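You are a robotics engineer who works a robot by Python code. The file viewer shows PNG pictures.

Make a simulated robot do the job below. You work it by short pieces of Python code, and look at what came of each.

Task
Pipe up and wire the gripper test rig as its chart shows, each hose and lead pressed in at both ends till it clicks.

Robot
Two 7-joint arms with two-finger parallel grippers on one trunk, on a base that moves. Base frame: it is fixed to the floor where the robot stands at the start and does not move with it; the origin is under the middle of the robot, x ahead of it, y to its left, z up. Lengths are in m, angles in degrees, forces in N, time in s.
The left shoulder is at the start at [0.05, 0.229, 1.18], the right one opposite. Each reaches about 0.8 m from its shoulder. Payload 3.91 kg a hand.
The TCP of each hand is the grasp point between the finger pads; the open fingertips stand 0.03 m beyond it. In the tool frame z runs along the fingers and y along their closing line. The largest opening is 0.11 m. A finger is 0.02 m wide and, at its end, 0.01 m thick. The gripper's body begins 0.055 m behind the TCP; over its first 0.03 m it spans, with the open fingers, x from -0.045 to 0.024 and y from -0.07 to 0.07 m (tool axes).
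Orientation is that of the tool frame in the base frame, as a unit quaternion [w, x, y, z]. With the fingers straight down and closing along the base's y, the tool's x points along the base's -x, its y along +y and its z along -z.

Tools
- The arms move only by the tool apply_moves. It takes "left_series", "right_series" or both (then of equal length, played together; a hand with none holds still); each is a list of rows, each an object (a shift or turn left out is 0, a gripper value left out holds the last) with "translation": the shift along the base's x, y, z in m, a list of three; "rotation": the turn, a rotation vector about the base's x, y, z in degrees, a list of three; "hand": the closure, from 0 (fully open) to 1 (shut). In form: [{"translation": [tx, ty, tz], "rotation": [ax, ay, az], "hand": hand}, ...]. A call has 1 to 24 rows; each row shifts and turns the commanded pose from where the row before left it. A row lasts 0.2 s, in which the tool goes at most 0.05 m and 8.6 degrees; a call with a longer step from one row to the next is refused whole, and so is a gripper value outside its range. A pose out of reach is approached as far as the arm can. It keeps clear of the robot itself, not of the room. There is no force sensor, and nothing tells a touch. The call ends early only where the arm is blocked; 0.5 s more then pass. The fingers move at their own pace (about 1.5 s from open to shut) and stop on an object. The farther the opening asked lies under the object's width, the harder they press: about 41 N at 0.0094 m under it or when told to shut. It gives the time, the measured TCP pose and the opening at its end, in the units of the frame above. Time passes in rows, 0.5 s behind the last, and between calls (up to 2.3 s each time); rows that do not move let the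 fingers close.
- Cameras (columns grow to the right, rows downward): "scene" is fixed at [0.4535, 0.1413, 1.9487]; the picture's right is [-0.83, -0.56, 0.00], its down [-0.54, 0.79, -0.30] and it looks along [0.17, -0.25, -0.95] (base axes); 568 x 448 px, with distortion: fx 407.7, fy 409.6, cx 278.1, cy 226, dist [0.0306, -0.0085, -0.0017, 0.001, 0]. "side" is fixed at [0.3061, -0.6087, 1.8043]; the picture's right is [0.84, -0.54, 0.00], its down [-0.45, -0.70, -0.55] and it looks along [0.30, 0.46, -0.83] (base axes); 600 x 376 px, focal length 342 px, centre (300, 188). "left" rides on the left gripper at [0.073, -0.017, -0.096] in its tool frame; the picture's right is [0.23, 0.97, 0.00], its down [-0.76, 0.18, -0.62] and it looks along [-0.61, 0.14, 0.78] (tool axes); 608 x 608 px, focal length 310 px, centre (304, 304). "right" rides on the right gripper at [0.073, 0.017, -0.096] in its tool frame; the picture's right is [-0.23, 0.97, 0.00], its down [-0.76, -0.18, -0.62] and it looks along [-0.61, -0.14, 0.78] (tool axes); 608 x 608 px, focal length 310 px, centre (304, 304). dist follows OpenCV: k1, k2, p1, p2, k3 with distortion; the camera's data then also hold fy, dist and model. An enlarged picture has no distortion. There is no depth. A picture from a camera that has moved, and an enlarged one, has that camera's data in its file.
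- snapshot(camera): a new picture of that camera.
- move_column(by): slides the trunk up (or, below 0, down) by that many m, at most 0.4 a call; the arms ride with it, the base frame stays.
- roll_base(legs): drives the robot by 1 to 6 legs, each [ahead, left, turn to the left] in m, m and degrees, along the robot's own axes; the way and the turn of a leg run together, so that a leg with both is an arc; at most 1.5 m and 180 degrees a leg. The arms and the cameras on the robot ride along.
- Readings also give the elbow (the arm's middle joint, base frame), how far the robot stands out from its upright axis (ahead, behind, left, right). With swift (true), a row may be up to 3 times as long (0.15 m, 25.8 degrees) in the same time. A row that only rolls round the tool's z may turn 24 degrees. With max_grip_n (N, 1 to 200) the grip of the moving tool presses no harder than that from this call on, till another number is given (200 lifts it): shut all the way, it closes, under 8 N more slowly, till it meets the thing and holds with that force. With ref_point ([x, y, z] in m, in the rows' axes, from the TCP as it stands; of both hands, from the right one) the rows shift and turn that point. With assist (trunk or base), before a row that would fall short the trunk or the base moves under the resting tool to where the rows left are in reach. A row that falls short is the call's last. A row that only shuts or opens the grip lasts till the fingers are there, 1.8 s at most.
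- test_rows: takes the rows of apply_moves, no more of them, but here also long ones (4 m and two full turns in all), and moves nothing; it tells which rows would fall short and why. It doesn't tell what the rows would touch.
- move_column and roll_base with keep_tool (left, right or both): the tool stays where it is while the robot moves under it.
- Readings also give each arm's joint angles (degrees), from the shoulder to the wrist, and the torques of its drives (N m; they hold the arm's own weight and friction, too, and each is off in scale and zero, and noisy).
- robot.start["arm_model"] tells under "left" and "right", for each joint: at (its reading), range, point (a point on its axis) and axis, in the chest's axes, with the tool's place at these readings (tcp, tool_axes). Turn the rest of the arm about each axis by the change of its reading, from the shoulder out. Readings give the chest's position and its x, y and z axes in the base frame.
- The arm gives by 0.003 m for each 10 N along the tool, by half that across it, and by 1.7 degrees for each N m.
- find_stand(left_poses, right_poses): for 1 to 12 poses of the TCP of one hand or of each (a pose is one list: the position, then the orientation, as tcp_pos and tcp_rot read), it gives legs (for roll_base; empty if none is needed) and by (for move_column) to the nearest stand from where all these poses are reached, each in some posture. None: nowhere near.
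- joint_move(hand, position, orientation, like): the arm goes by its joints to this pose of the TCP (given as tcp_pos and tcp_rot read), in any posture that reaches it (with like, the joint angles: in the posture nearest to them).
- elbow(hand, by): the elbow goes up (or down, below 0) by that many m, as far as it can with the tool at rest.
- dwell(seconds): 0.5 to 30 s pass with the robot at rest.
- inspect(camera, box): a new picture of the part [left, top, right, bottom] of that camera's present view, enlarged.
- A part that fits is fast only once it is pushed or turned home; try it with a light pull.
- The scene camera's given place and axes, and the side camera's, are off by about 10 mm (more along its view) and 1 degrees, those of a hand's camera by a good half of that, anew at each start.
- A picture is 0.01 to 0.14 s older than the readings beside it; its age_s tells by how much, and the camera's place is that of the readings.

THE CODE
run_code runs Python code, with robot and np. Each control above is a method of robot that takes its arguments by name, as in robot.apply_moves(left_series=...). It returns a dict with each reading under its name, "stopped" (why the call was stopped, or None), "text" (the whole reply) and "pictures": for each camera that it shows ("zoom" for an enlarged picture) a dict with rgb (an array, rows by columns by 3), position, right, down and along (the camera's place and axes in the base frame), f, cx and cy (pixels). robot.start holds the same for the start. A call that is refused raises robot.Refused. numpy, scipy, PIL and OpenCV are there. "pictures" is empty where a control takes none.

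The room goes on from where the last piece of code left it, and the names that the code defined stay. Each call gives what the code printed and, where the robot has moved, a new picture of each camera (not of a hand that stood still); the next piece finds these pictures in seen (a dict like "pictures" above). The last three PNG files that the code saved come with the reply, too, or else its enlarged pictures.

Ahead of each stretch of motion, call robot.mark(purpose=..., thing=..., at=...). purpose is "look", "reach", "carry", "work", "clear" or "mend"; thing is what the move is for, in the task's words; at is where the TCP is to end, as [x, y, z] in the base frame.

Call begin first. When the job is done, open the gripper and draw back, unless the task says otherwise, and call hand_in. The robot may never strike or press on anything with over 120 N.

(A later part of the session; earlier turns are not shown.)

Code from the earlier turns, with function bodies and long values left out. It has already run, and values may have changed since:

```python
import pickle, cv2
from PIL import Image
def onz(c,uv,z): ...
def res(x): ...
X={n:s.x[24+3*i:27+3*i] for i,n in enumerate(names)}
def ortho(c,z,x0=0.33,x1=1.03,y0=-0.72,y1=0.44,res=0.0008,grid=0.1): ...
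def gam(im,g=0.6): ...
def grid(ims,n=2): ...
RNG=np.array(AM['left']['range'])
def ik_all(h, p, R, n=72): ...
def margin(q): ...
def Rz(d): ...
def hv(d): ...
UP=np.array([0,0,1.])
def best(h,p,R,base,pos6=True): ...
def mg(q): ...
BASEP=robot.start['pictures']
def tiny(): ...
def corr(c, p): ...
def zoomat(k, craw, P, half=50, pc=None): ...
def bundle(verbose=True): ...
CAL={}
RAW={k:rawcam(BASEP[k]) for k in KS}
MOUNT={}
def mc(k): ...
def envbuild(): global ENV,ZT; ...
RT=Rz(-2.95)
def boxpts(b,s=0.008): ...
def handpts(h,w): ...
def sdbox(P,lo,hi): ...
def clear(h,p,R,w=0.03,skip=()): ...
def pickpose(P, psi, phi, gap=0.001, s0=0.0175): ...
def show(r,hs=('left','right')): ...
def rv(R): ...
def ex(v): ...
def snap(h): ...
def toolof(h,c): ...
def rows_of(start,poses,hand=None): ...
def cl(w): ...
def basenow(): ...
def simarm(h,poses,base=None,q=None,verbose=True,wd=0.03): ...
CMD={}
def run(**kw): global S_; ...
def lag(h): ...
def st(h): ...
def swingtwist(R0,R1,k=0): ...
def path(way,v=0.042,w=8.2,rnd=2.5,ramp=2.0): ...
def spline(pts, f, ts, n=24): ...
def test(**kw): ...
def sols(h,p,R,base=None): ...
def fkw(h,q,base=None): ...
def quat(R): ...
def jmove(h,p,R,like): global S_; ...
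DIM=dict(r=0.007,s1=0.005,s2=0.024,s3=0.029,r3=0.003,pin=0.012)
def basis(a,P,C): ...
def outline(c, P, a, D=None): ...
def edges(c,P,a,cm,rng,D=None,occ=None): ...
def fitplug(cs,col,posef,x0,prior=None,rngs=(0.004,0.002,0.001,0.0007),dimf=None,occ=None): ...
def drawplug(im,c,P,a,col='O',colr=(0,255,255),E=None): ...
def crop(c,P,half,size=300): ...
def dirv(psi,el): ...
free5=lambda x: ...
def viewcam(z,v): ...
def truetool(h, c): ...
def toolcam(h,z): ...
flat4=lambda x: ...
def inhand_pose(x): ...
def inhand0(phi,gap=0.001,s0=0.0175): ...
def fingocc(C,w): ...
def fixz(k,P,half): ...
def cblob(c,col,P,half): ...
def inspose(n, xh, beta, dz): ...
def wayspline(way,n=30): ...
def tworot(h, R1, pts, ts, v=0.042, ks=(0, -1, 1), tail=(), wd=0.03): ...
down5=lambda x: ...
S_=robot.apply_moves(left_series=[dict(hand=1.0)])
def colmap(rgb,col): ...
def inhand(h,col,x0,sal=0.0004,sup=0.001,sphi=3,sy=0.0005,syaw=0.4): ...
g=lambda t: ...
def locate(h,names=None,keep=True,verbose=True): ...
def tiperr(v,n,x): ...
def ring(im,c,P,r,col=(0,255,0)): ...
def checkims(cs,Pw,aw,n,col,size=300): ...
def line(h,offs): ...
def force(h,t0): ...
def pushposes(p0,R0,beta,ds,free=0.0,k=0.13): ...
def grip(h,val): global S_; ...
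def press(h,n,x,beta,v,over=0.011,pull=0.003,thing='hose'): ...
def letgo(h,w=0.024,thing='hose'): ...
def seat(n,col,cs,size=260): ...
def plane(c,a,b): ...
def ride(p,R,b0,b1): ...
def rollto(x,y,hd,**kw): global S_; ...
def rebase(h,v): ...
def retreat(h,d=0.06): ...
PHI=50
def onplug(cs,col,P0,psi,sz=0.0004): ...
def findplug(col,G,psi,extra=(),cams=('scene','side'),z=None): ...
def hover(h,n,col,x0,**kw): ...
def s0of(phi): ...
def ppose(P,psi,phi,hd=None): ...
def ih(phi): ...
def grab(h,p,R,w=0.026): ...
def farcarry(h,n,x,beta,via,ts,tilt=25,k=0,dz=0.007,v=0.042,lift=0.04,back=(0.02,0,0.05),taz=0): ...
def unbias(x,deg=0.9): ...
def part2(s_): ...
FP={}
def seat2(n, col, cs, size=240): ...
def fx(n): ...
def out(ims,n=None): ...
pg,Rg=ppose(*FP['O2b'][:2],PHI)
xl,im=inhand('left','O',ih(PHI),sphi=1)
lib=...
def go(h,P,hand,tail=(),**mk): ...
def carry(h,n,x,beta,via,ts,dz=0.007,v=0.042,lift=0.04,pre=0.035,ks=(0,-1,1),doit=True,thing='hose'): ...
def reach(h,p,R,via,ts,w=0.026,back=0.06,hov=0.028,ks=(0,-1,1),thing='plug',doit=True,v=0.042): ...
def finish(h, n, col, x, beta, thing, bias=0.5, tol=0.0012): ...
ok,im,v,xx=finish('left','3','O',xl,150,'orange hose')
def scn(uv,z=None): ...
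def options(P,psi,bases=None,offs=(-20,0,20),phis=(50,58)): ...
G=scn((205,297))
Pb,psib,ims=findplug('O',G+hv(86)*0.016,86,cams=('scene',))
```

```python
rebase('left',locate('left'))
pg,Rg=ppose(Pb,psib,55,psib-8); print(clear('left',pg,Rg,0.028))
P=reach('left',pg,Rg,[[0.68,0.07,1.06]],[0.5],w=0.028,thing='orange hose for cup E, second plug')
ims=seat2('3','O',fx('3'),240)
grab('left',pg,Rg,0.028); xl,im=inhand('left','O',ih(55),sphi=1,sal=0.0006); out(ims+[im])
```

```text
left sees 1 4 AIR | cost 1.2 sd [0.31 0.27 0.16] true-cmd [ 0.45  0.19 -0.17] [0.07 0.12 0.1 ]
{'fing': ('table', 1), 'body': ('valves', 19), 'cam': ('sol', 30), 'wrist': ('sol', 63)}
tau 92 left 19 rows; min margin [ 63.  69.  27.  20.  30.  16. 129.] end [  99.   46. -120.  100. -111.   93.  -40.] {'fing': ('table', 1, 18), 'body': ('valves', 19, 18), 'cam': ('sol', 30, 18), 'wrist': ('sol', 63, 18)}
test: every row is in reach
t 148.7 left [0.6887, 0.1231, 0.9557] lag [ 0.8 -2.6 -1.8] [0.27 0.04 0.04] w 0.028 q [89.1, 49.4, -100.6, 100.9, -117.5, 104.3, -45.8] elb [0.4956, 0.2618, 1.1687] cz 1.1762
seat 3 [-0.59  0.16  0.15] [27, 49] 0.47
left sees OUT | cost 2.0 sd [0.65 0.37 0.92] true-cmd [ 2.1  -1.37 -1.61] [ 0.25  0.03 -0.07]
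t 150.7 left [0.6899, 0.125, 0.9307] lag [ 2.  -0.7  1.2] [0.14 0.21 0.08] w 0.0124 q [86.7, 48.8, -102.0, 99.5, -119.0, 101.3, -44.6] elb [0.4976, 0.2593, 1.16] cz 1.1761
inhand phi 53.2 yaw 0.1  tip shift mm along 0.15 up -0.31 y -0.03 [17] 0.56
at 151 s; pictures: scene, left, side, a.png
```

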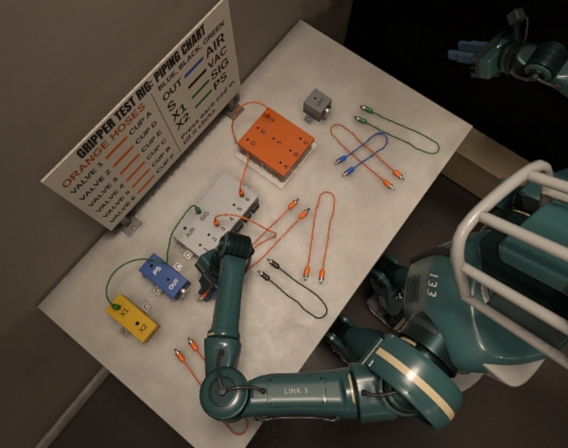

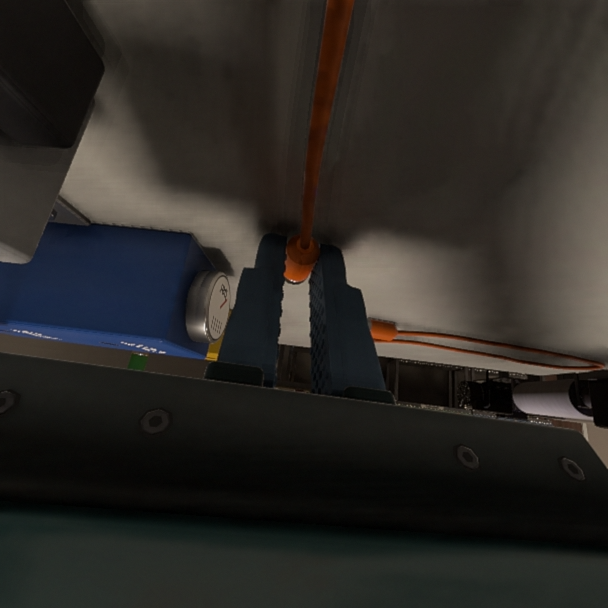

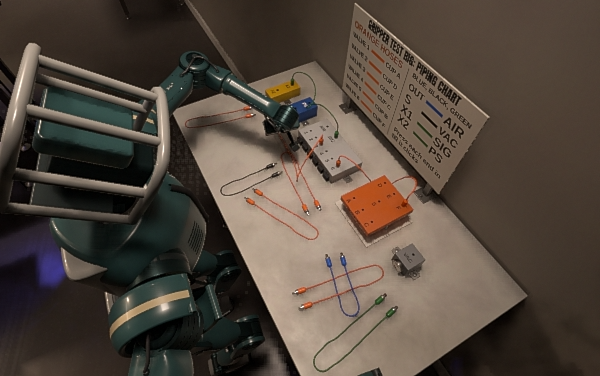

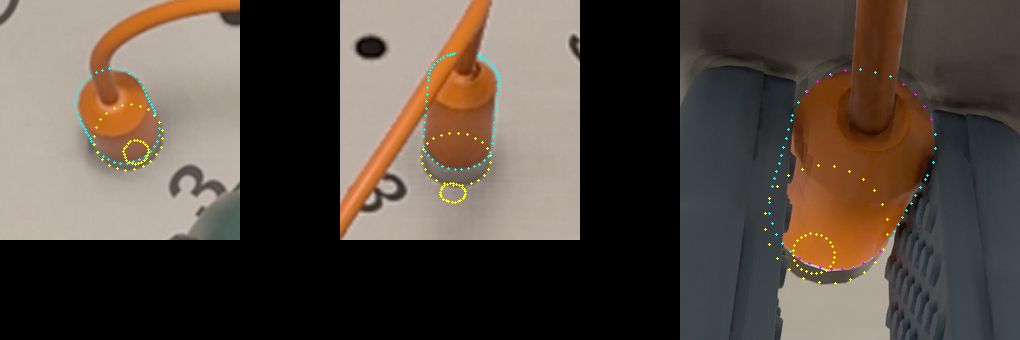

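```python
def twopart(h,n,x,beta,via1,ts1,via2,ts2,tilt=20,taz=0,k=0,dz=0.007,lift=0.04,back=(0.01,0.01,0.06)):
    pi_,Ri=inspose(n,x,beta,DIM['pin']+dz); p,R=CMD[h]; Rt=ex(np.radians(tilt)*hv(taz+90))@Ri; Rh=ex(np.radians(tilt*0.3)*hv(taz+90))@Ri; f=swingtwist(R,Rt,k)
    W1=[CMD[h],(p+UP*lift,R)]+[(np.array(a,float),f(t)) for a,t in zip(via1,ts1)]
    W2=[W1[-1]]+[(np.array(a,float),f(t)) for a,t in zip(via2,ts2)]+[(pi_+np.array(back),Rh),(pi_+UP*0.018,Ri),(pi_,Ri)]
    P1=path(wayspline(W1,50)); P2=path(wayspline(W2,50),v=0.036); print('tau',round(f.tau),len(P1),len(P2)); simarm(h,P1+P2,wd=0.013); return P1,P2,pi_
xl=ih(55)
P1,P2,pi_=twopart('left','E',xl,140,[[0.705,0.07,1.11],[0.78,-0.03,1.26]],[0.35,0.85],[[0.86,-0.13,1.21],[0.875,-0.23,1.12]],[1,1])
go('left',P1,1.0,P2,purpose='carry',thing='orange hose to cup E',at=pi_.tolist())
xl,im=inhand('left','O',ih(55),sphi=1.5,sal=0.0006); out([im])
```

```text
tau -82 14 14
left 28 rows; min margin [ 47.  32.  33.  38.  38.  16. 120.] end [  91.   12. -103.   71. -126.   33.   52.] {'fing': ('table', 11, 0), 'body': ('valves', 29, 0), 'cam': ('chart', 31, 21), 'wrist': ('plate', 70, 27)}
test: every row is in reach
t 154.0 left [0.7808, -0.0312, 1.2605] lag [ 0.8 -1.2  0.5] [-0.08  0.15  0.03] w 0.0124 q [106.0, 36.7, -68.7, 71.3, -87.6, 90.6, 1.4] elb [0.5192, 0.2043, 1.2562] cz 1.1773
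inhand phi 52.4 yaw -0.2  tip shift mm along 0.03 up -0.67 y -0.16 [17] 0.77
at 154 s; pictures: scene, left, side, a.png
```

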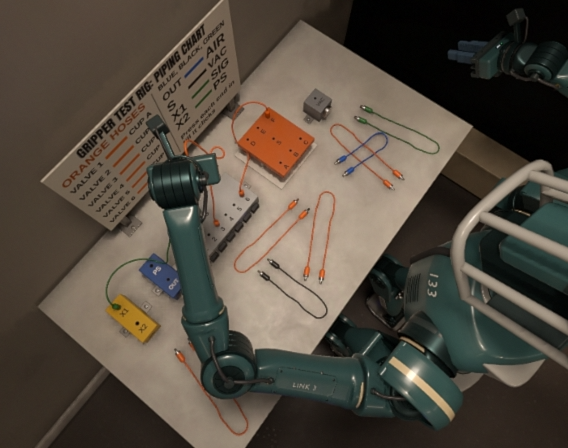

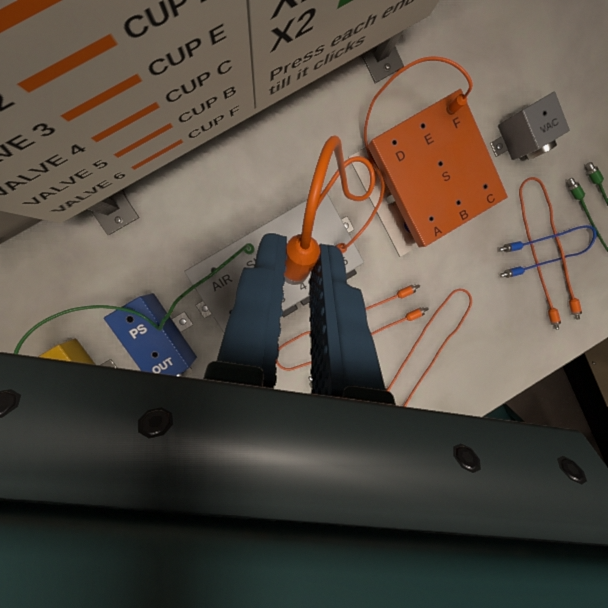

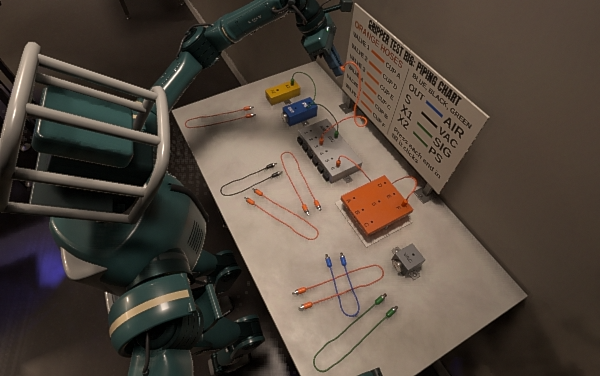

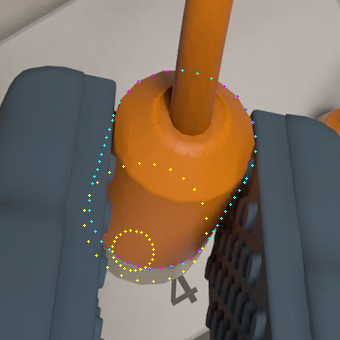

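```python
def part2(h,n,x,beta,via2,tilt=20,taz=0,dz=0.007,back=(0.01,0.01,0.06)):
    pi_,Ri=inspose(n,x,beta,DIM['pin']+dz); Rt=ex(np.radians(tilt)*hv(taz+90))@Ri; Rh=ex(np.radians(tilt*0.3)*hv(taz+90))@Ri
    W2=[CMD[h]]+[(np.array(a,float),Rt) for a in via2]+[(pi_+np.array(back),Rh),(pi_+UP*0.018,Ri),(pi_,Ri)]
    P=path(wayspline(W2,50),v=0.036); simarm(h,P,wd=0.013); return P
xl=unbias(xl,0.6)
go('left',part2('left','E',xl,140,[[0.86,-0.13,1.21],[0.875,-0.23,1.12]]),1.0)
v=locate('left'); e,Pw,aw=tiperr(v,'E',xl)
out(checkims([fixz('side',Pw,50),fixz('scene',Pw,47),viewcam(zoomat('left',v['raw'],Pw,50),v)],Pw,aw,'E','O',300))
```

```text
left 14 rows; min margin [ 63.  29.  55.  34.  38.  26. 130.] end [  84.   12.  -92.   69. -126.   40.   42.] {'fing': ('plugF', 20, 13), 'body': ('plate', 49, 13), 'cam': ('chart', 27, 7), 'wrist': ('plate', 75, 13)}
test: every row is in reach
t 157.3 left [0.8208, -0.2907, 1.0078] lag [ 1.6 -2.2  0.8] [-0.12  0.11 -0.27] w 0.0124 q [81.4, 11.4, -86.5, 68.1, -127.5, 41.9, 37.8] elb [0.561, 0.0694, 1.1334] cz 1.1773
left sees D VAC | cost 1.7 sd [0.42 0.33 0.33] true-cmd [ 0.64 -0.08  0.44] [-0.01  0.16 -0.26]
 tip-port mm [ 0.46 -0.17  7.4 ] lean deg [-0.16 -0.01]
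at 157 s; pictures: scene, left, side, a.png
```

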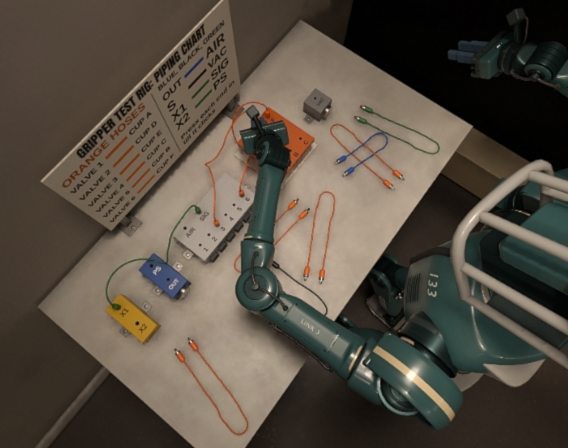

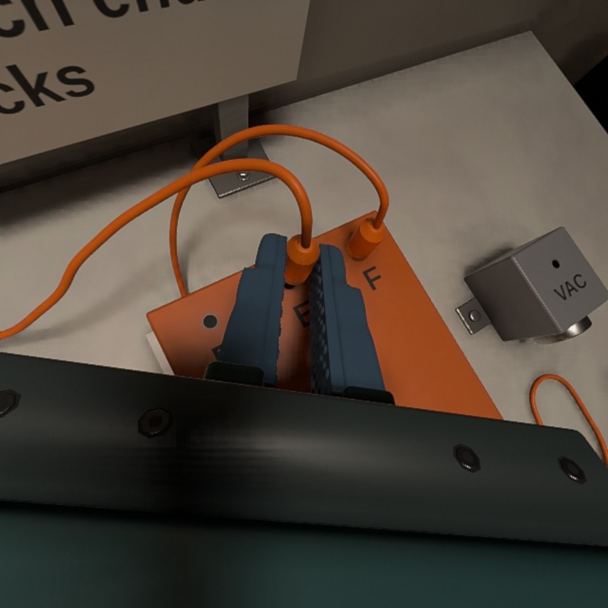

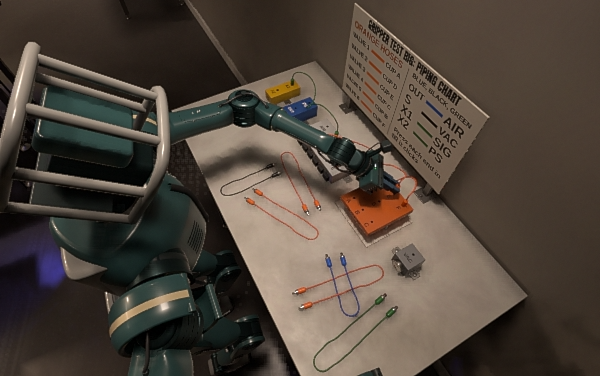

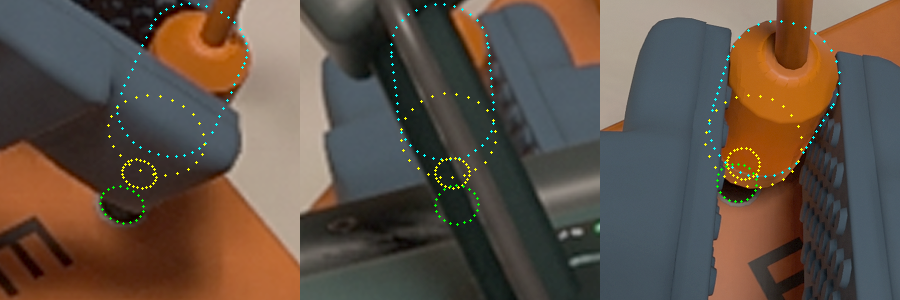

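```python
def alongshift(h,x,d):
    m=corr(MOUNT[h],CAL[h]); P,a=inhand_pose(x); r=P-a*0.012-m['C']; y=x.copy(); y[:3]+=r*d/(r@a); return y
xl=alongshift('left',xl,0.0013)
ok=press('left','E',xl,140,v,over=0.012,thing='orange hose')
if ok: letgo('left',thing='orange hose at cup E')
for n in ('O1a','O1b'): options(*FP[n][:2],offs=(0,),phis=(50,))
tiny()
```

```text
tip-port mm [ 0.78 -0.62  6.09] lean deg [-0.16 -0.01]
pressed F [ 4.6 -3.1 19. ] give [ 0.6 -0.4 12. ] ['D', 'VAC'] tip-port mm [  0.41  -0.56 -11.65] lean deg [ 0.49 -0.34]
pulled  F [ 3.3 -4.1 -4.9] give [ 0.6 -0.5 -2.5] tip-port mm [  0.31  -0.5  -11.41] lean deg [ 0.34 -0.09]
HOLDS
left [ 0.17 -0.15 -7.9   1.18] +0/50:31(38)
right [ 0.17 -0.15 -7.9   1.18] +0/50:-(38)
left [ 0.17 -0.15 -7.9   1.18] +0/50:27(38)
right [ 0.17 -0.15 -7.9   1.18] +0/50:-(38)
at 162 s; pictures: scene, left, side, t.png
```

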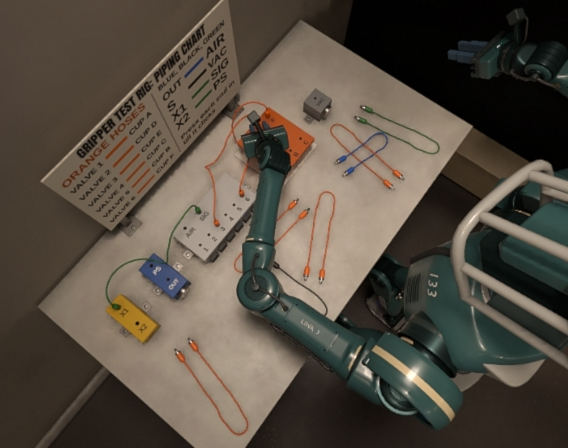

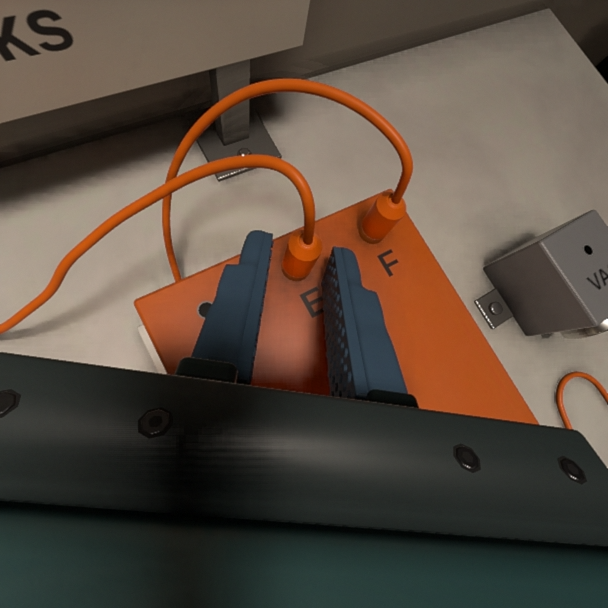

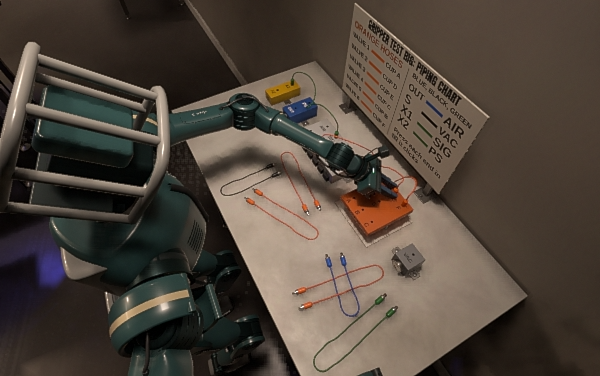

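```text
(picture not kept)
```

```python
rebase('left',locate('left'))
pg,Rg=ppose(*FP['O1b'][:2],PHI)
P=reach('left',pg,Rg,[[0.71,-0.12,1.11],[0.65,0.12,1.08]],[0.25,0.7],back=0.07,thing='orange hose for valve 2, first plug')
ims=seat2('E','O',fx('E'),240)
grab('left',pg,Rg); xl,im=inhand('left','O',ih(PHI),sphi=1); out(ims+[im])
```

```text
left sees VAC | cost 1.9 sd [0.82 0.52 0.83] true-cmd [-0.01 -0.26 -0.36] [ 0.3  -0.07 -0.21]
tau -197 left 33 rows; min margin [ 4. 13.  1. 15. 33. 32.  0.] end [ 159.  134. -146.  117. -119.   72.  170.] {'fing': ('table', 1, 32), 'body': ('plate', 35, 0), 'cam': ('table', 38, 32), 'wrist': ('plate', 63, 0)}
test: every row is in reach
t 169.9 left [0.6259, 0.2546, 0.9562] lag [ 0.4 -3.  -0.7] [-0.12  0.33 -0.14] w 0.0261 q [-5.9, 34.8, 37.7, 118.2, -125.6, 90.5, 163.3] elb [0.2664, 0.2572, 0.9295] cz 1.1767
seat E [ 1.55 -0.1  -2.08] [6, 11] 0.62
left sees 1 2 AIR | cost 0.9 sd [0.62 0.55 0.63] true-cmd [-0.83 -0.96 -1.6 ] [-0.04  0.25 -0.04]
t 171.7 left [0.6271, 0.2585, 0.9299] lag [ 0.8 -0.1 -0.6] [-0.01  0.31 -0.1 ] w 0.0124 q [-7.7, 32.5, 36.9, 116.2, -127.2, 87.0, 160.4] elb [0.2565, 0.2464, 0.922] cz 1.1767
inhand phi 49.7 yaw 0.0  tip shift mm along 0.05 up -0.66 y 0.14 [14] 0.47
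at 172 s; pictures: scene, left, side, a.png
```

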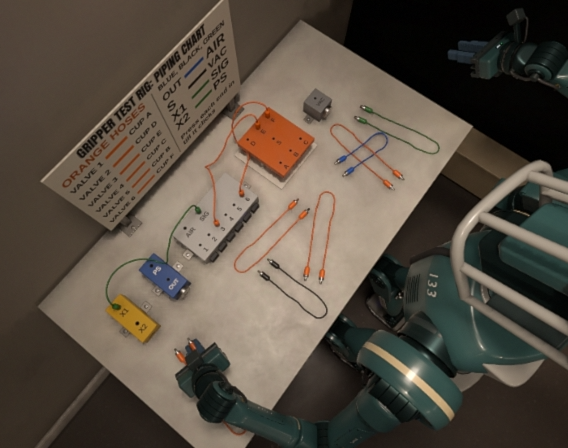

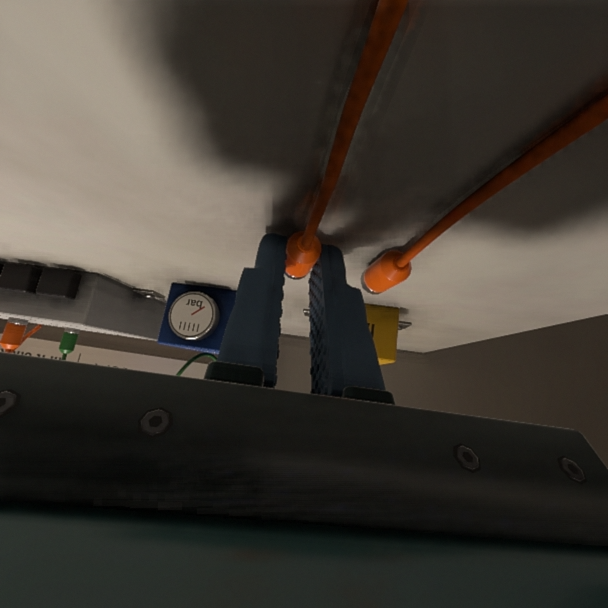

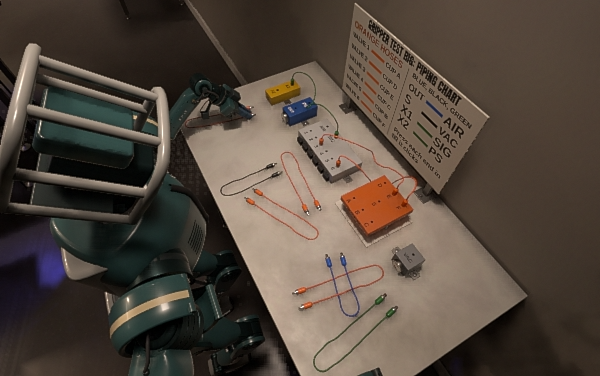

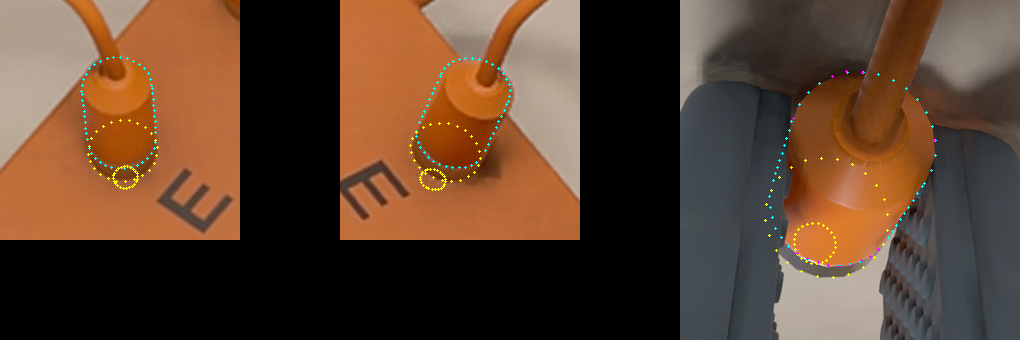

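```python
lib=r'''
def simq(h,poses,base=None,q=None):
    b=base or basenow(); Rb=Rz(b[2]); c=np.array([b[0],b[1],b[3]]); q=np.array(S_[h+'_joint angles']) if q is None else q; Q=[];Es=[]; jump=0
    for i,(p,R) in enumerate(poses):
        s,E=ik_all(h,Rb.T@(p-c),Rb.T@R,180)
        if len(s)==0: return None,None,9
        mgn=np.minimum(s-RNG[:,0],RNG[:,1]-s); cost=((s-q)**2).sum(1)+3000*np.exp(-mgn/10).sum(1); j=np.argmin(cost); d=np.abs(s[j]-q)
        if d[3:].max()>60 or (d[:3].max()>35 and abs(q[1]-90)>12): jump+=1
        q=s[j]; Q.append(q); Es.append(Rb@E[j]+c)
    return np.array(Q),np.array(Es),jump
def tworot(h,R1,pts,ts,v=0.042,ks=(0,-1,1),tail=(),wd=0.03):
    bestp=None
    for k in ks:
        f=swingtwist(CMD[h][1],R1,k)
        if abs(f.tau)>330: continue
        P=path(spline([CMD[h][0]]+list(pts),f,[0]+list(ts)),v=v); Q,E,jump=simq(h,P+list(tail))
        sc=len(P)+1000*jump+(0 if Q is None else 20*max(0,12-margin(Q[3:]).min())+2000*max(0,1.05-E[3:,2].min()))
        if bestp is None or sc<bestp[0]: bestp=(sc,P,f.tau,E)
    print('tau',round(bestp[2]),'score',round(bestp[0]),end=' '); simarm(h,bestp[1]+list(tail),wd=wd)
    if bestp[3] is not None: print('elbow low',bestp[3][np.argmin(bestp[3][:,2])])
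    return bestp[1]
def elbow(h,by):
    global S_
    S_=robot.elbow(hand=h,by=by); print(S_['stopped']); st(h)
'''
open('lib17.py','w').write(lib); exec(lib)
pi_,Ri=inspose('2',unbias(xl,0.5),147,DIM['pin']+0.007); p,R=CMD['left']
for k in (-1,0,1): print(k,round(swingtwist(R,Ri,k).tau))
f=[swingtwist(R,Ri,k) for k in (-1,0,1) if 0<swingtwist(R,Ri,k).tau<360][0]
P=path(wayspline([CMD['left'],(p+UP*0.04,R),(np.array([0.635,0.2,1.07]),f(0.45))])); Q,E,j=simq('left',P); print(np.round(Q[::3]),E[::3],j)
```

```text
-1 -528
0 -168
1 192
[[  -4.   30.   39.  117. -129.   91.  159.]
 [  -4.   42.   39.  120. -119.   93.  151.]
 [  -9.   52.   40.  121. -111.   87.  136.]
 [ -13.   59.   40.  122. -105.   82.  119.]
 [ -13.   63.   38.  124. -103.   78.  103.]] [[0.2691 0.236  0.9142]
 [0.2791 0.2855 0.9539]
 [0.2727 0.3215 0.9944]
 [0.2703 0.3437 1.0294]
 [0.2761 0.3525 1.0481]] 0
at 172 s; pictures: none, as the robot has not moved
```

```python
go('left',P,1.0,purpose='carry',thing='orange hose to valve 2',at=pi_.tolist())
if S_['left_elbow'][2]<1.08: elbow('left',round(1.14-S_['left_elbow'][2],3))
xl2,im=inhand('left','O',ih(PHI),sphi=1.5); out([im])
```

```text
test: every row is in reach
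t 174.8 left [0.6351, 0.1978, 1.0695] lag [ 0.1 -2.2 -0.5] [-0.19  0.12  0.28] w 0.0124 q [-2.0, 56.3, 32.9, 123.9, -107.3, 86.9, 99.9] elb [0.2951, 0.3304, 1.0136] cz 1.1767
None
t 176.9 left [0.6351, 0.1979, 1.069] lag [ 0.1 -2.1 -1. ] [ 0.05 -0.2   0.22] w 0.0124 q [-52.3, 75.5, 64.3, 124.1, -95.3, 59.7, 105.3] elb [0.2477, 0.3783, 1.1341] cz 1.1771
inhand phi 49.0 yaw 0.1  tip shift mm along 0.06 up -0.96 y 0.11 [19] 0.83
at 177 s; pictures: scene, left, side, a.png
```

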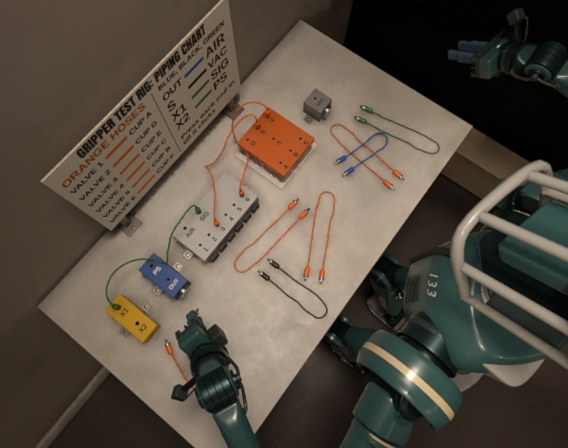

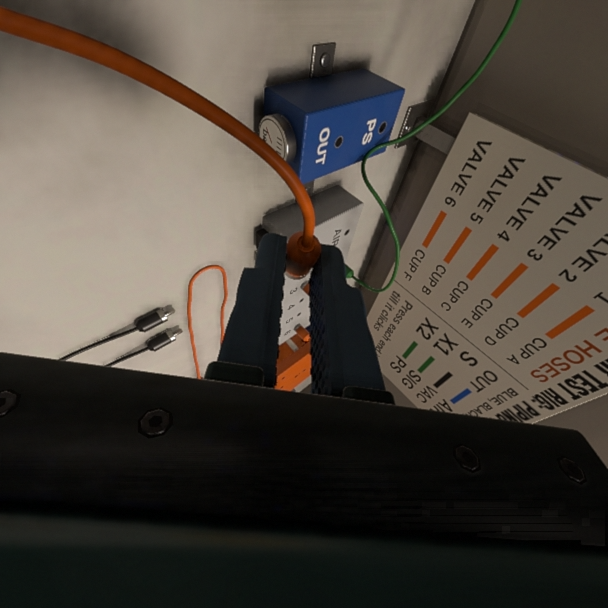

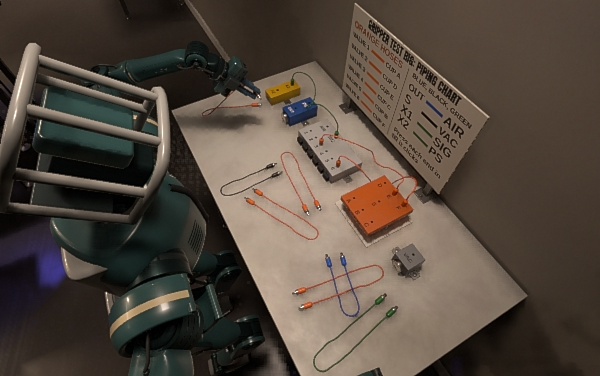

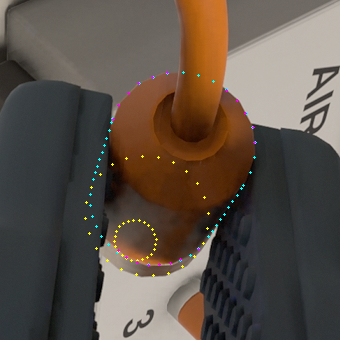

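```python
xl=(xl+xl2)/2; pi_,Ri=inspose('2',unbias(xl,0.5),147,DIM['pin']+0.007); f=swingtwist(CMD['left'][1],Ri)
P=path(wayspline([CMD['left'],(np.array([0.70,0.085,1.06]),f(0.6)),(pi_+UP*0.035,Ri),(pi_,Ri)])); Q,E,j=simq('left',P); print(np.round(Q[::2]),E[::2,2],j)
print(test(left=P)); tiny()
```

```text
[[ -43.   74.   56.  124.  -96.   62.  103.]
 [ -36.   79.   47.  125.  -99.   59.   95.]
 [ -32.   86.   39.  124. -101.   52.   87.]
 [ -15.  101.   12.  123. -101.   37.   81.]
 [ -27.  110.   20.  121. -103.   29.   73.]
 [ -36.  119.   24.  117. -108.   23.   68.]
 [ -43.  126.   27.  113. -114.   18.   63.]
 [ -53.  127.   32.  110. -131.   16.   64.]] [1.1201 1.1306 1.1595 1.234  1.2703 1.2932 1.3029 1.2787] 0
test: every row is in reach
True
at 177 s; pictures: scene, side, t.png
```

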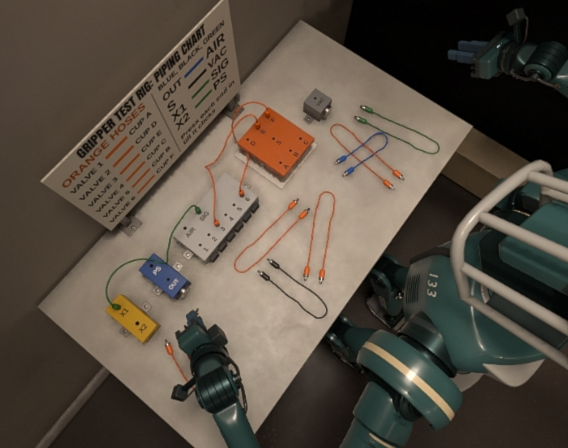

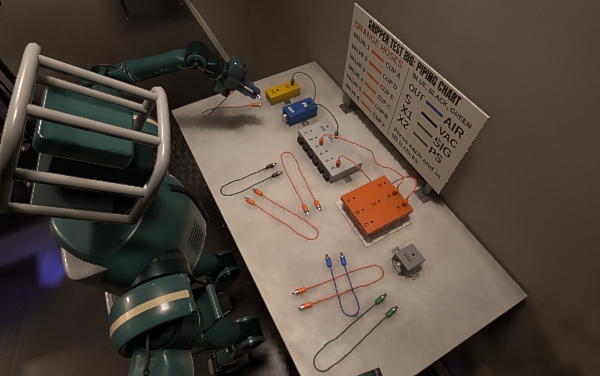

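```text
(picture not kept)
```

```python
def jplan(h,p,R,like,n=8,wd=0.013):
    q,E=sols(h,p,R); qa=q[np.argmin(((q-np.array(like))**2).sum(1))]; q0=np.array(S_[h+'_joint angles']); print(np.round(qa))
    for t in np.linspace(0,1,n):
        pp,RR,EE,WW=fkw(h,q0+t*(qa-q0)); print(pp.round(3),EE.round(3),min(clear(h,pp,RR,wd).values(),key=lambda a:a[1]))
    return qa
pa=pi_+np.array([-0.025,0.02,0.075]); qa=jplan('left',pa,Ri,[80,60,-80,110,-120,50,45])
```

```text
[  79.   73.  -75.  116. -109.   49.   24.]
[0.636 0.198 1.071] [0.251 0.378 1.133] ('blue', 133)
[0.65  0.178 1.06 ] [0.268 0.375 1.114] ('blue', 113)
[0.665 0.15  1.054] [0.291 0.369 1.101] ('blue', 96)
[0.68  0.119 1.051] [0.317 0.363 1.096] ('blue', 86)
[0.693 0.089 1.053] [0.344 0.357 1.1  ] ('valves', 83)
[0.704 0.064 1.057] [0.369 0.351 1.113] ('valves', 82)
[0.715 0.048 1.062] [0.388 0.346 1.134] ('plug3', 78)
[0.725 0.045 1.068] [0.4   0.343 1.161] ('plug3', 75)
at 177 s; pictures: none, as the robot has not moved
```

```python
jmove('left',pa,Ri,qa)
go('left',path(wayspline([CMD['left'],(pi_+UP*0.03,Ri),(pi_,Ri)]),v=0.025),1.0)
ok,im,v,xx=finish('left','2','O',xl,147,'orange hose'); out([im])
```

```text
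Traceback (most recent call last):
  File "code79", line 2, in <module>
    jmove('left',pa,Ri,qa)
    ~~~~~^^^^^^^^^^^^^^^^^
  File "code20", line 6, in jmove
    S_=robot.joint_move(hand=h,position=[float(a) for a in p],orientation=quat(R),like=[float(a) for a in like]); CMD[h]=(np.array(p),R); print(S_['stopped']); st(h)
Refused: it found no way there; nothing moved
at 177 s; pictures: scene, side
```

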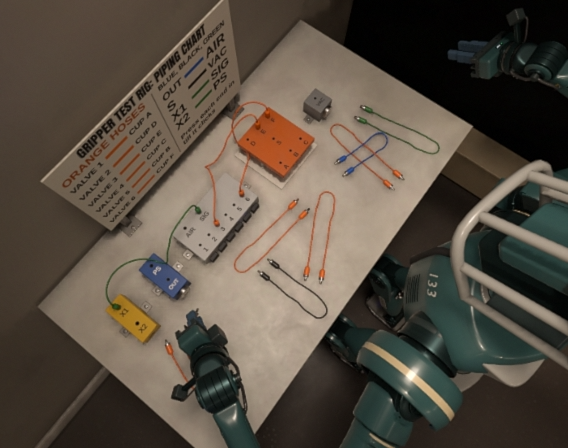

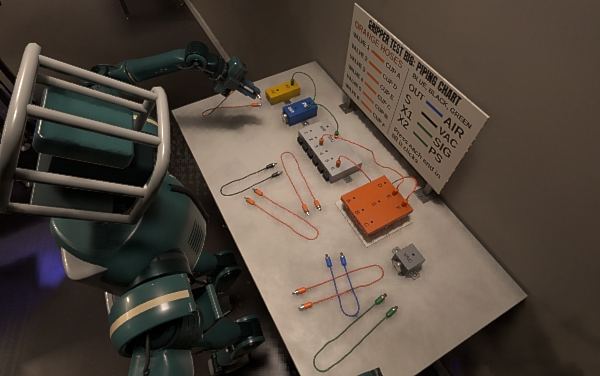

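```python
q,E=sols('left',*CMD['left'],); 
for zt in (1.10,1.07,1.04,1.01):
    ok_=(q[:,5]>0)&(q[:,1]<90)&(np.abs(q[:,4]+100)<40); j=np.argmin(np.abs(E[:,2]-zt)+10*~ok_); Q,EE,jp=simq('left',P,q=q[j]); print(zt,np.round(q[j]),'->',np.round(Q[-1]),EE[:,2].round(2),jp)
```

```text
1.1 [-35.  72.  51. 124. -97.  66. 104.] -> [ -55.  127.   32.  110. -135.   16.   67.] [1.1  1.11 1.12 1.14 1.16 1.18 1.23 1.26 1.27 1.28 1.29 1.3  1.3  1.29 1.28 1.27] 0
1.07 [ -18.   66.   40.  124. -101.   75.  102.] -> [ -55.  127.   32.  110. -135.   16.   67.] [1.07 1.08 1.1  1.12 1.14 1.18 1.23 1.26 1.27 1.28 1.29 1.3  1.3  1.29 1.28 1.27] 0
1.04 [ -11.   63.   37.  124. -103.   79.  101.] -> [  40.   56.  -37.  110. -124.   56.   15.] [1.05 1.06 1.07 1.09 1.12 1.12 1.1  1.09 1.08 1.07 1.07 1.06 1.06 1.05 1.05 1.05] 0
1.01 [  -2.   55.   33.  124. -108.   88.   99.] -> [  40.   56.  -37.  110. -124.   56.   15.] [1.02 1.03 1.04 1.05 1.06 1.07 1.07 1.07 1.06 1.06 1.06 1.06 1.05 1.05 1.05 1.05] 0
at 177 s; pictures: none, as the robot has not moved
```

```python
done=False
for d in ([-0.04,0.03,0.11],[-0.06,0.06,0.09]):
    pa=pi_+np.array(d); q,E=sols('left',pa,Ri); qa=q[np.argmin(((q-np.array([50,60,-45,115,-115,55,20]))**2).sum(1))]
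    try: jmove('left',pa,Ri,qa); done=True; break
    except robot.Refused as e: print(e)
if done: P=path(wayspline([CMD['left'],(pi_+UP*0.03,Ri),(pi_,Ri)]),v=0.03)
else: elbow('left',-0.10)
go('left',P,1.0); tiny()
```

```text
it found no way there; nothing moved
it found no way there; nothing moved
None
t 178.4 left [0.6358, 0.198, 1.0693] lag [ 0.8 -2.  -0.7] [ 0.05 -0.2   0.22] w 0.0124 q [-8.9, 61.3, 35.2, 124.1, -104.6, 80.6, 101.4] elb [0.2857, 0.348, 1.0353] cz 1.177
test: every row is in reach
t 182.1 left [0.7505, 0.0234, 0.9926] lag [ 0.2 -1.1 -0.2] [-0.51 -0.06  0.26] w 0.0124 q [37.8, 54.7, -34.7, 109.7, -124.8, 57.4, 14.5] elb [0.4108, 0.2991, 1.0399] cz 1.1766
at 182 s; pictures: scene, left, side, t.png
```

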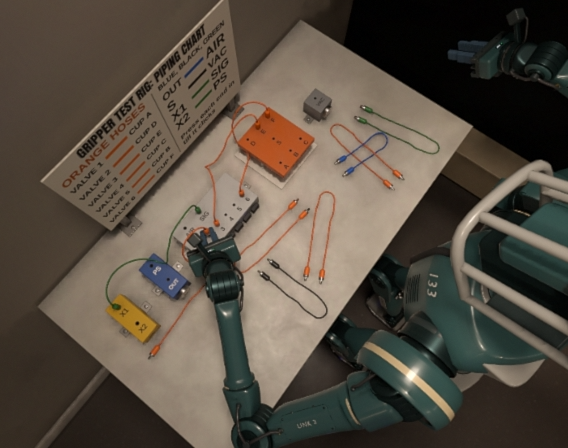

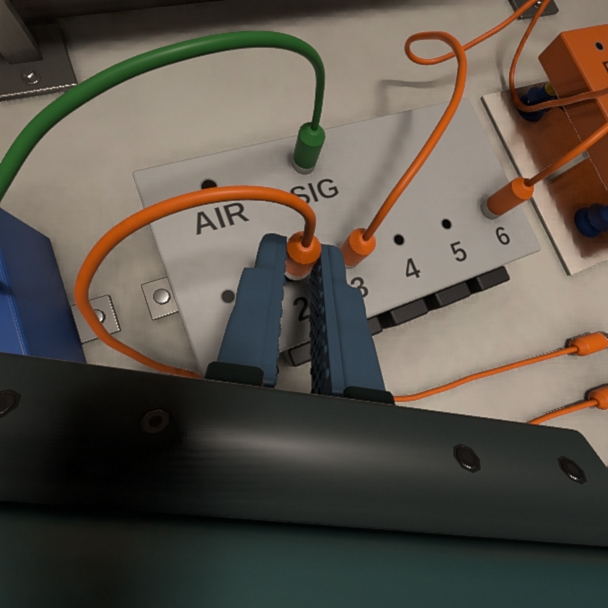

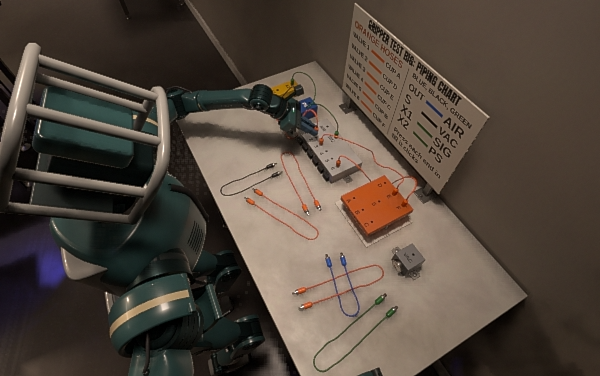

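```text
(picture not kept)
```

```python
ok,im,v,xx=finish('left','2','O',xl,147,'orange hose')
G=scn((154,352)); print(G); Pb,psib,ims=findplug('O',G+hv(85)*0.016,85,cams=('scene',)); options(Pb,psib,offs=(-25,-12,0)); out([im]+ims)
```

```text
left sees 4 5 D | cost 0.6 sd [0.26 0.26 0.59] true-cmd [-0.34  0.43  0.23] [-0.54  0.06  0.22]
inhand phi 48.7 yaw 0.7  tip shift mm along 0.04 up -0.33 y 0.34 [19] 0.56
 tip-port mm [-0.29 -0.13  7.31] lean deg [ 0.03 -0.98]
pressed F [-11.1   4.9  25.3] give [-0.5  0.1 12. ] ['1', '4', '5', 'AIR'] tip-port mm [  0.31   0.   -11.61] lean deg [ 0.68 -0.47]
pulled  F [-1.5  0.9 -7.9] give [-0.1 -0.  -2.4] tip-port mm [  0.18   0.03 -11.44] lean deg [-0.06 -0.29]
HOLDS
[0.7129 0.3189 0.9052]
O [0.7144 0.3287 0.9052] heading 89.2 [41] 0.47
left [ 0.17 -0.15 -7.9   1.18] -25/50:31(-1) -25/58:35(-1) -12/50:28(-3) -12/58:30(-3) +0/50:25(-5) +0/58:28(-5)
right [ 0.17 -0.15 -7.9   1.18] -25/50:-(-1) -25/58:-(-1) -12/50:-(-3) -12/58:-(-3) +0/50:-(-5) +0/58:-(-5)
at 187 s; pictures: scene, left, side, a.png
```

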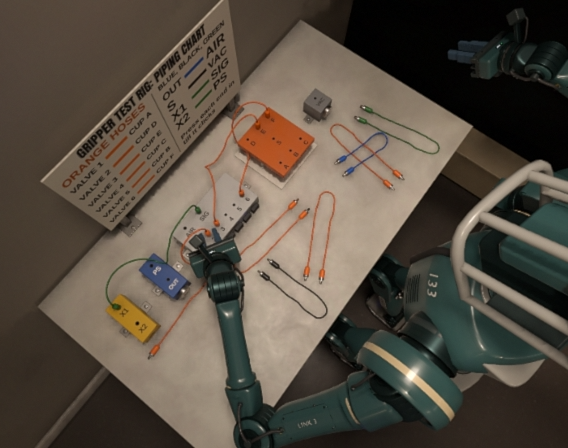

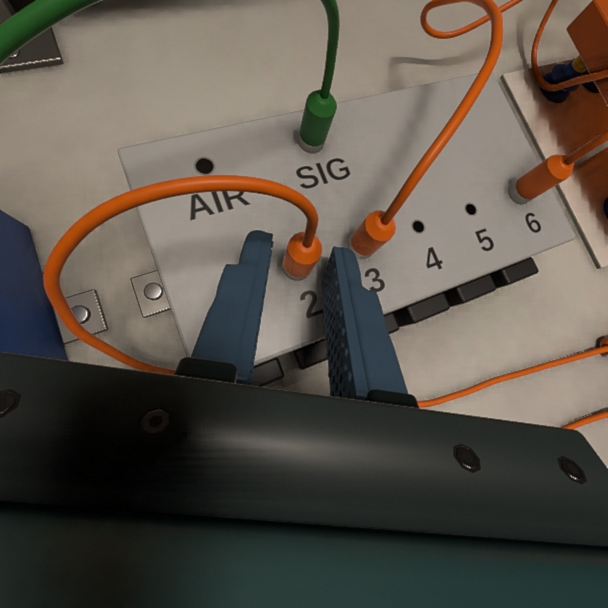

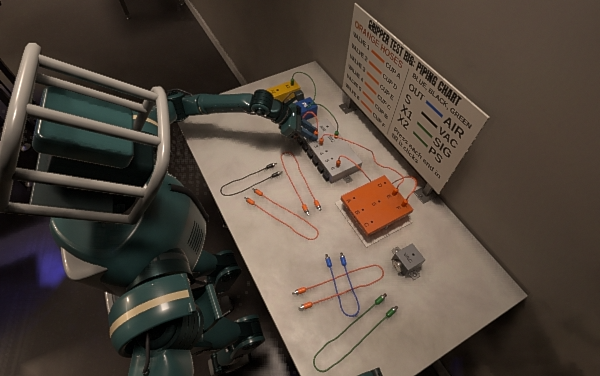

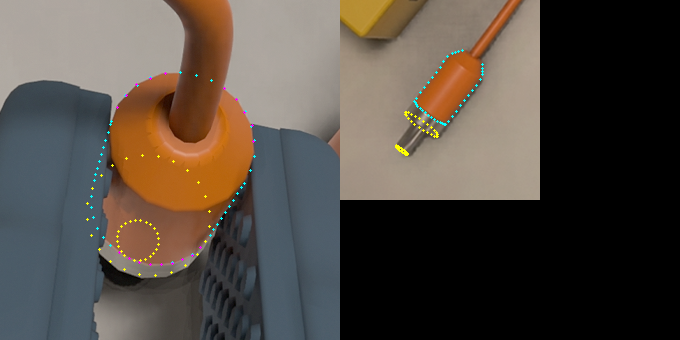

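```python
print(ENV['yellow'], Pb@RT)
for o in (-25,-15):
  for w in (0.024,):
    for dx in (0,-0.002):
        p,R=ppose(Pb,psib,55,psib+o); Q=(p+[dx,0,0]+handpts('left',w)['fing']@R.T)@RT; print(o,w,dx,round(sdbox(Q,*ENV['yellow']).min()*1e3,1),clear('left',p,R,w))
c=fixz('scene',Pb,47); im=ortho(c,ZT+0.002,0.68,0.78,0.24,0.36,0.0003,0.02); out([im])
```

```text
(array([0.7229, 0.2975, 0.8982]), array([0.8475, 0.3491, 0.9387])) [0.6965 0.3651 0.9052]
-25 0.024 0 0.9 {'fing': ('yellow', 1), 'body': ('yellow', 34), 'cam': ('table', 50), 'wrist': ('blue', 67)}
-25 0.024 -0.002 2.9 {'fing': ('yellow', 1), 'body': ('yellow', 34), 'cam': ('table', 50), 'wrist': ('blue', 67)}
-15 0.024 0 -1.0 {'fing': ('yellow', -1), 'body': ('yellow', 30), 'cam': ('blue', 35), 'wrist': ('blue', 58)}
-15 0.024 -0.002 1.0 {'fing': ('yellow', -1), 'body': ('yellow', 30), 'cam': ('blue', 35), 'wrist': ('blue', 58)}
at 187 s; pictures: a.png
```

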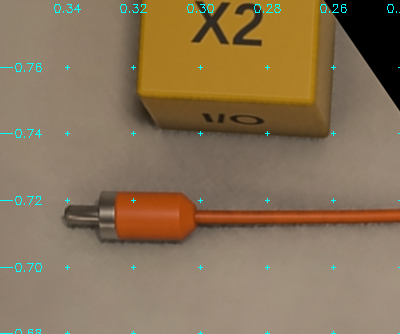

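```python
rebase('left',locate('left'))
pg,Rg=ppose(Pb,psib,54,psib-18); pg=pg+[-0.0015,0,0]
P=reach('left',pg,Rg,[[0.67,0.17,1.08]],[0.55],w=0.024,hov=0.045,thing='orange hose for cup D, second plug')
ims=seat2('2','O',fx('2'),240); v=locate('left')
z=viewcam(zoomat('left',v['raw'],Pb,50),v); P2_,ps2=onplug([z],'O',Pb,psib); print((P2_-Pb)*1e3); k=crop(z,Pb,0.04,240); out(ims+[drawplug(k['rgb'],k,Pb,hv(psib))])
```

```text
left sees 4 5 AIR | cost 0.4 sd [0.33 0.31 0.18] true-cmd [0.47 0.06 1.  ] [-0.1  -0.03  0.13]
tau 93 score 18 left 19 rows; min margin [78. 72. 45. 22. 37. 16. 97.] end [  86.   69. -102.   93. -127.   85.  -70.] {'fing': ('table', 1, 18), 'body': ('yellow', 31, 18), 'cam': ('blue', 42, 18), 'wrist': ('blue', 60, 18)}
elbow low [0.4038 0.3045 1.0399]
test: every row is in reach
t 190.7 left [0.7082, 0.298, 0.9718] lag [-0.6 -2.  -2.5] [ 0.03  0.13 -0.31] w 0.0245 q [56.9, 67.5, -56.6, 95.0, -137.4, 100.1, -82.0] elb [0.4063, 0.3312, 1.1138] cz 1.1756
seat 2 [ 0.39  0.16 -0.21] [30, 58] 0.51
left sees X2 | cost 0.2 sd [0.51 0.39 0.77] true-cmd [-0.78 -2.68 -2.57] [ 0.06  0.17 -0.12]
O [0.7149 0.3293 0.9048] heading 89.0 [59] 0.87
[ 0.4752  0.5502 -0.35  ]
at 191 s; pictures: scene, left, side, a.png
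```

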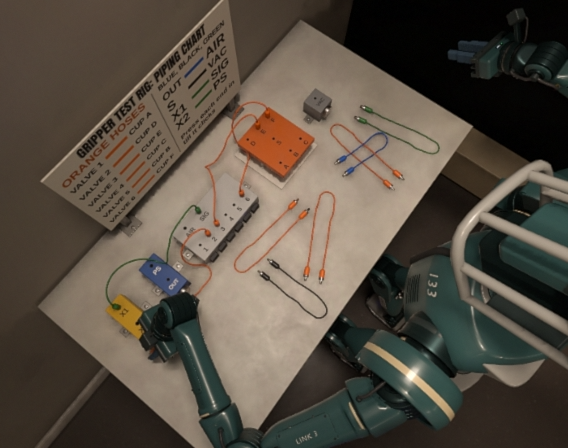

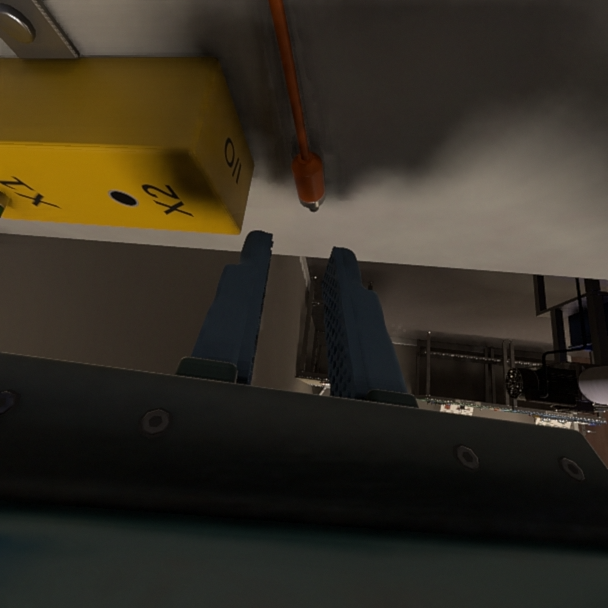

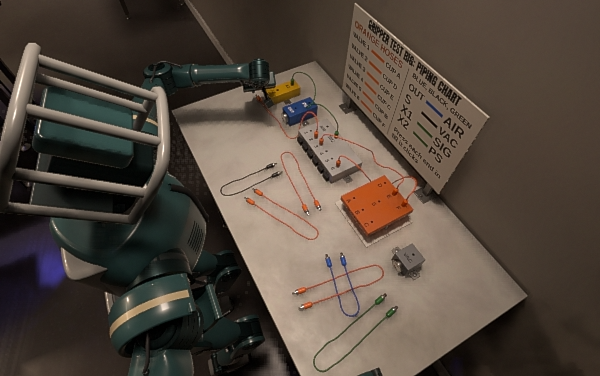

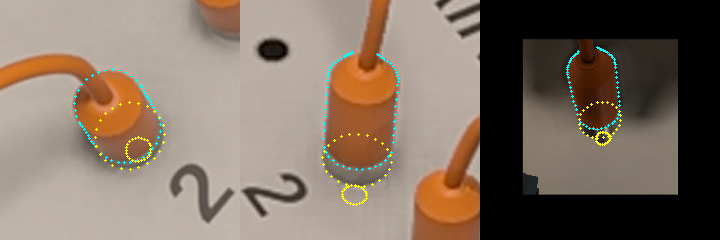

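```python
def grab(h,p,R,w=0.026,off=None):
    if off is None:
        v=locate(h); off=v['tool'][0]-CMD[h][0]
        if len(v['ob'])<3: off=0.6*off+0.3*lag(h)[0]/1e3
    CMD[h]=(CMD[h][0]+off,CMD[h][1])
    run(**{h:(path([CMD[h],(p+UP*0.012,R),(p,R)],v=0.014,rnd=1.5),cl(w))}); grip(h,1); st(h)
grab('left',pg,Rg,0.024,np.array([-0.001,-0.0028,-0.0022]))
xl=ih(54)
P1,P2,pi_=twopart('left','D',xl,135,[[0.70,0.24,1.08],[0.73,0.1,1.22],[0.78,0.0,1.27]],[0.25,0.65,0.9],[[0.85,-0.10,1.21],[0.87,-0.19,1.13]],[1,1],lift=0.05)
go('left',P1,1.0,P2,purpose='carry',thing='orange hose to cup D',at=pi_.tolist())
xl,im=inhand('left','O',ih(54),sphi=1.5,sal=0.0006); out([im])
```

```text
t 193.0 left [0.7091, 0.3016, 0.9308] lag [0.3 1.6 1.5] [-0.    0.06 -0.07] w 0.0124 q [53.1, 66.5, -58.4, 92.5, -139.3, 94.8, -79.6] elb [0.4052, 0.3259, 1.1034] cz 1.1756
tau -82 15 14
left 29 rows; min margin [50. 39. 48. 42. 27. 12. 93.] end [  89.   20.  -99.   75. -116.   31.   34.] {'fing': ('yellow', 9, 0), 'body': ('yellow', 39, 0), 'cam': ('chart', 33, 22), 'wrist': ('plug6', 53, 28)}
test: every row is in reach
t 196.5 left [0.7817, 0.001, 1.2723] lag [1.7 1.  2.3] [-0.21 -0.16 -0.1 ] w 0.0122 q [100.5, 37.9, -55.6, 67.4, -88.6, 96.2, -4.3] elb [0.5208, 0.2136, 1.232] cz 1.176
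inhand phi 51.8 yaw 0.1  tip shift mm along 0.09 up -1.88 y 0.04 [17] 0.69
at 197 s; pictures: scene, left, side, a.png
```

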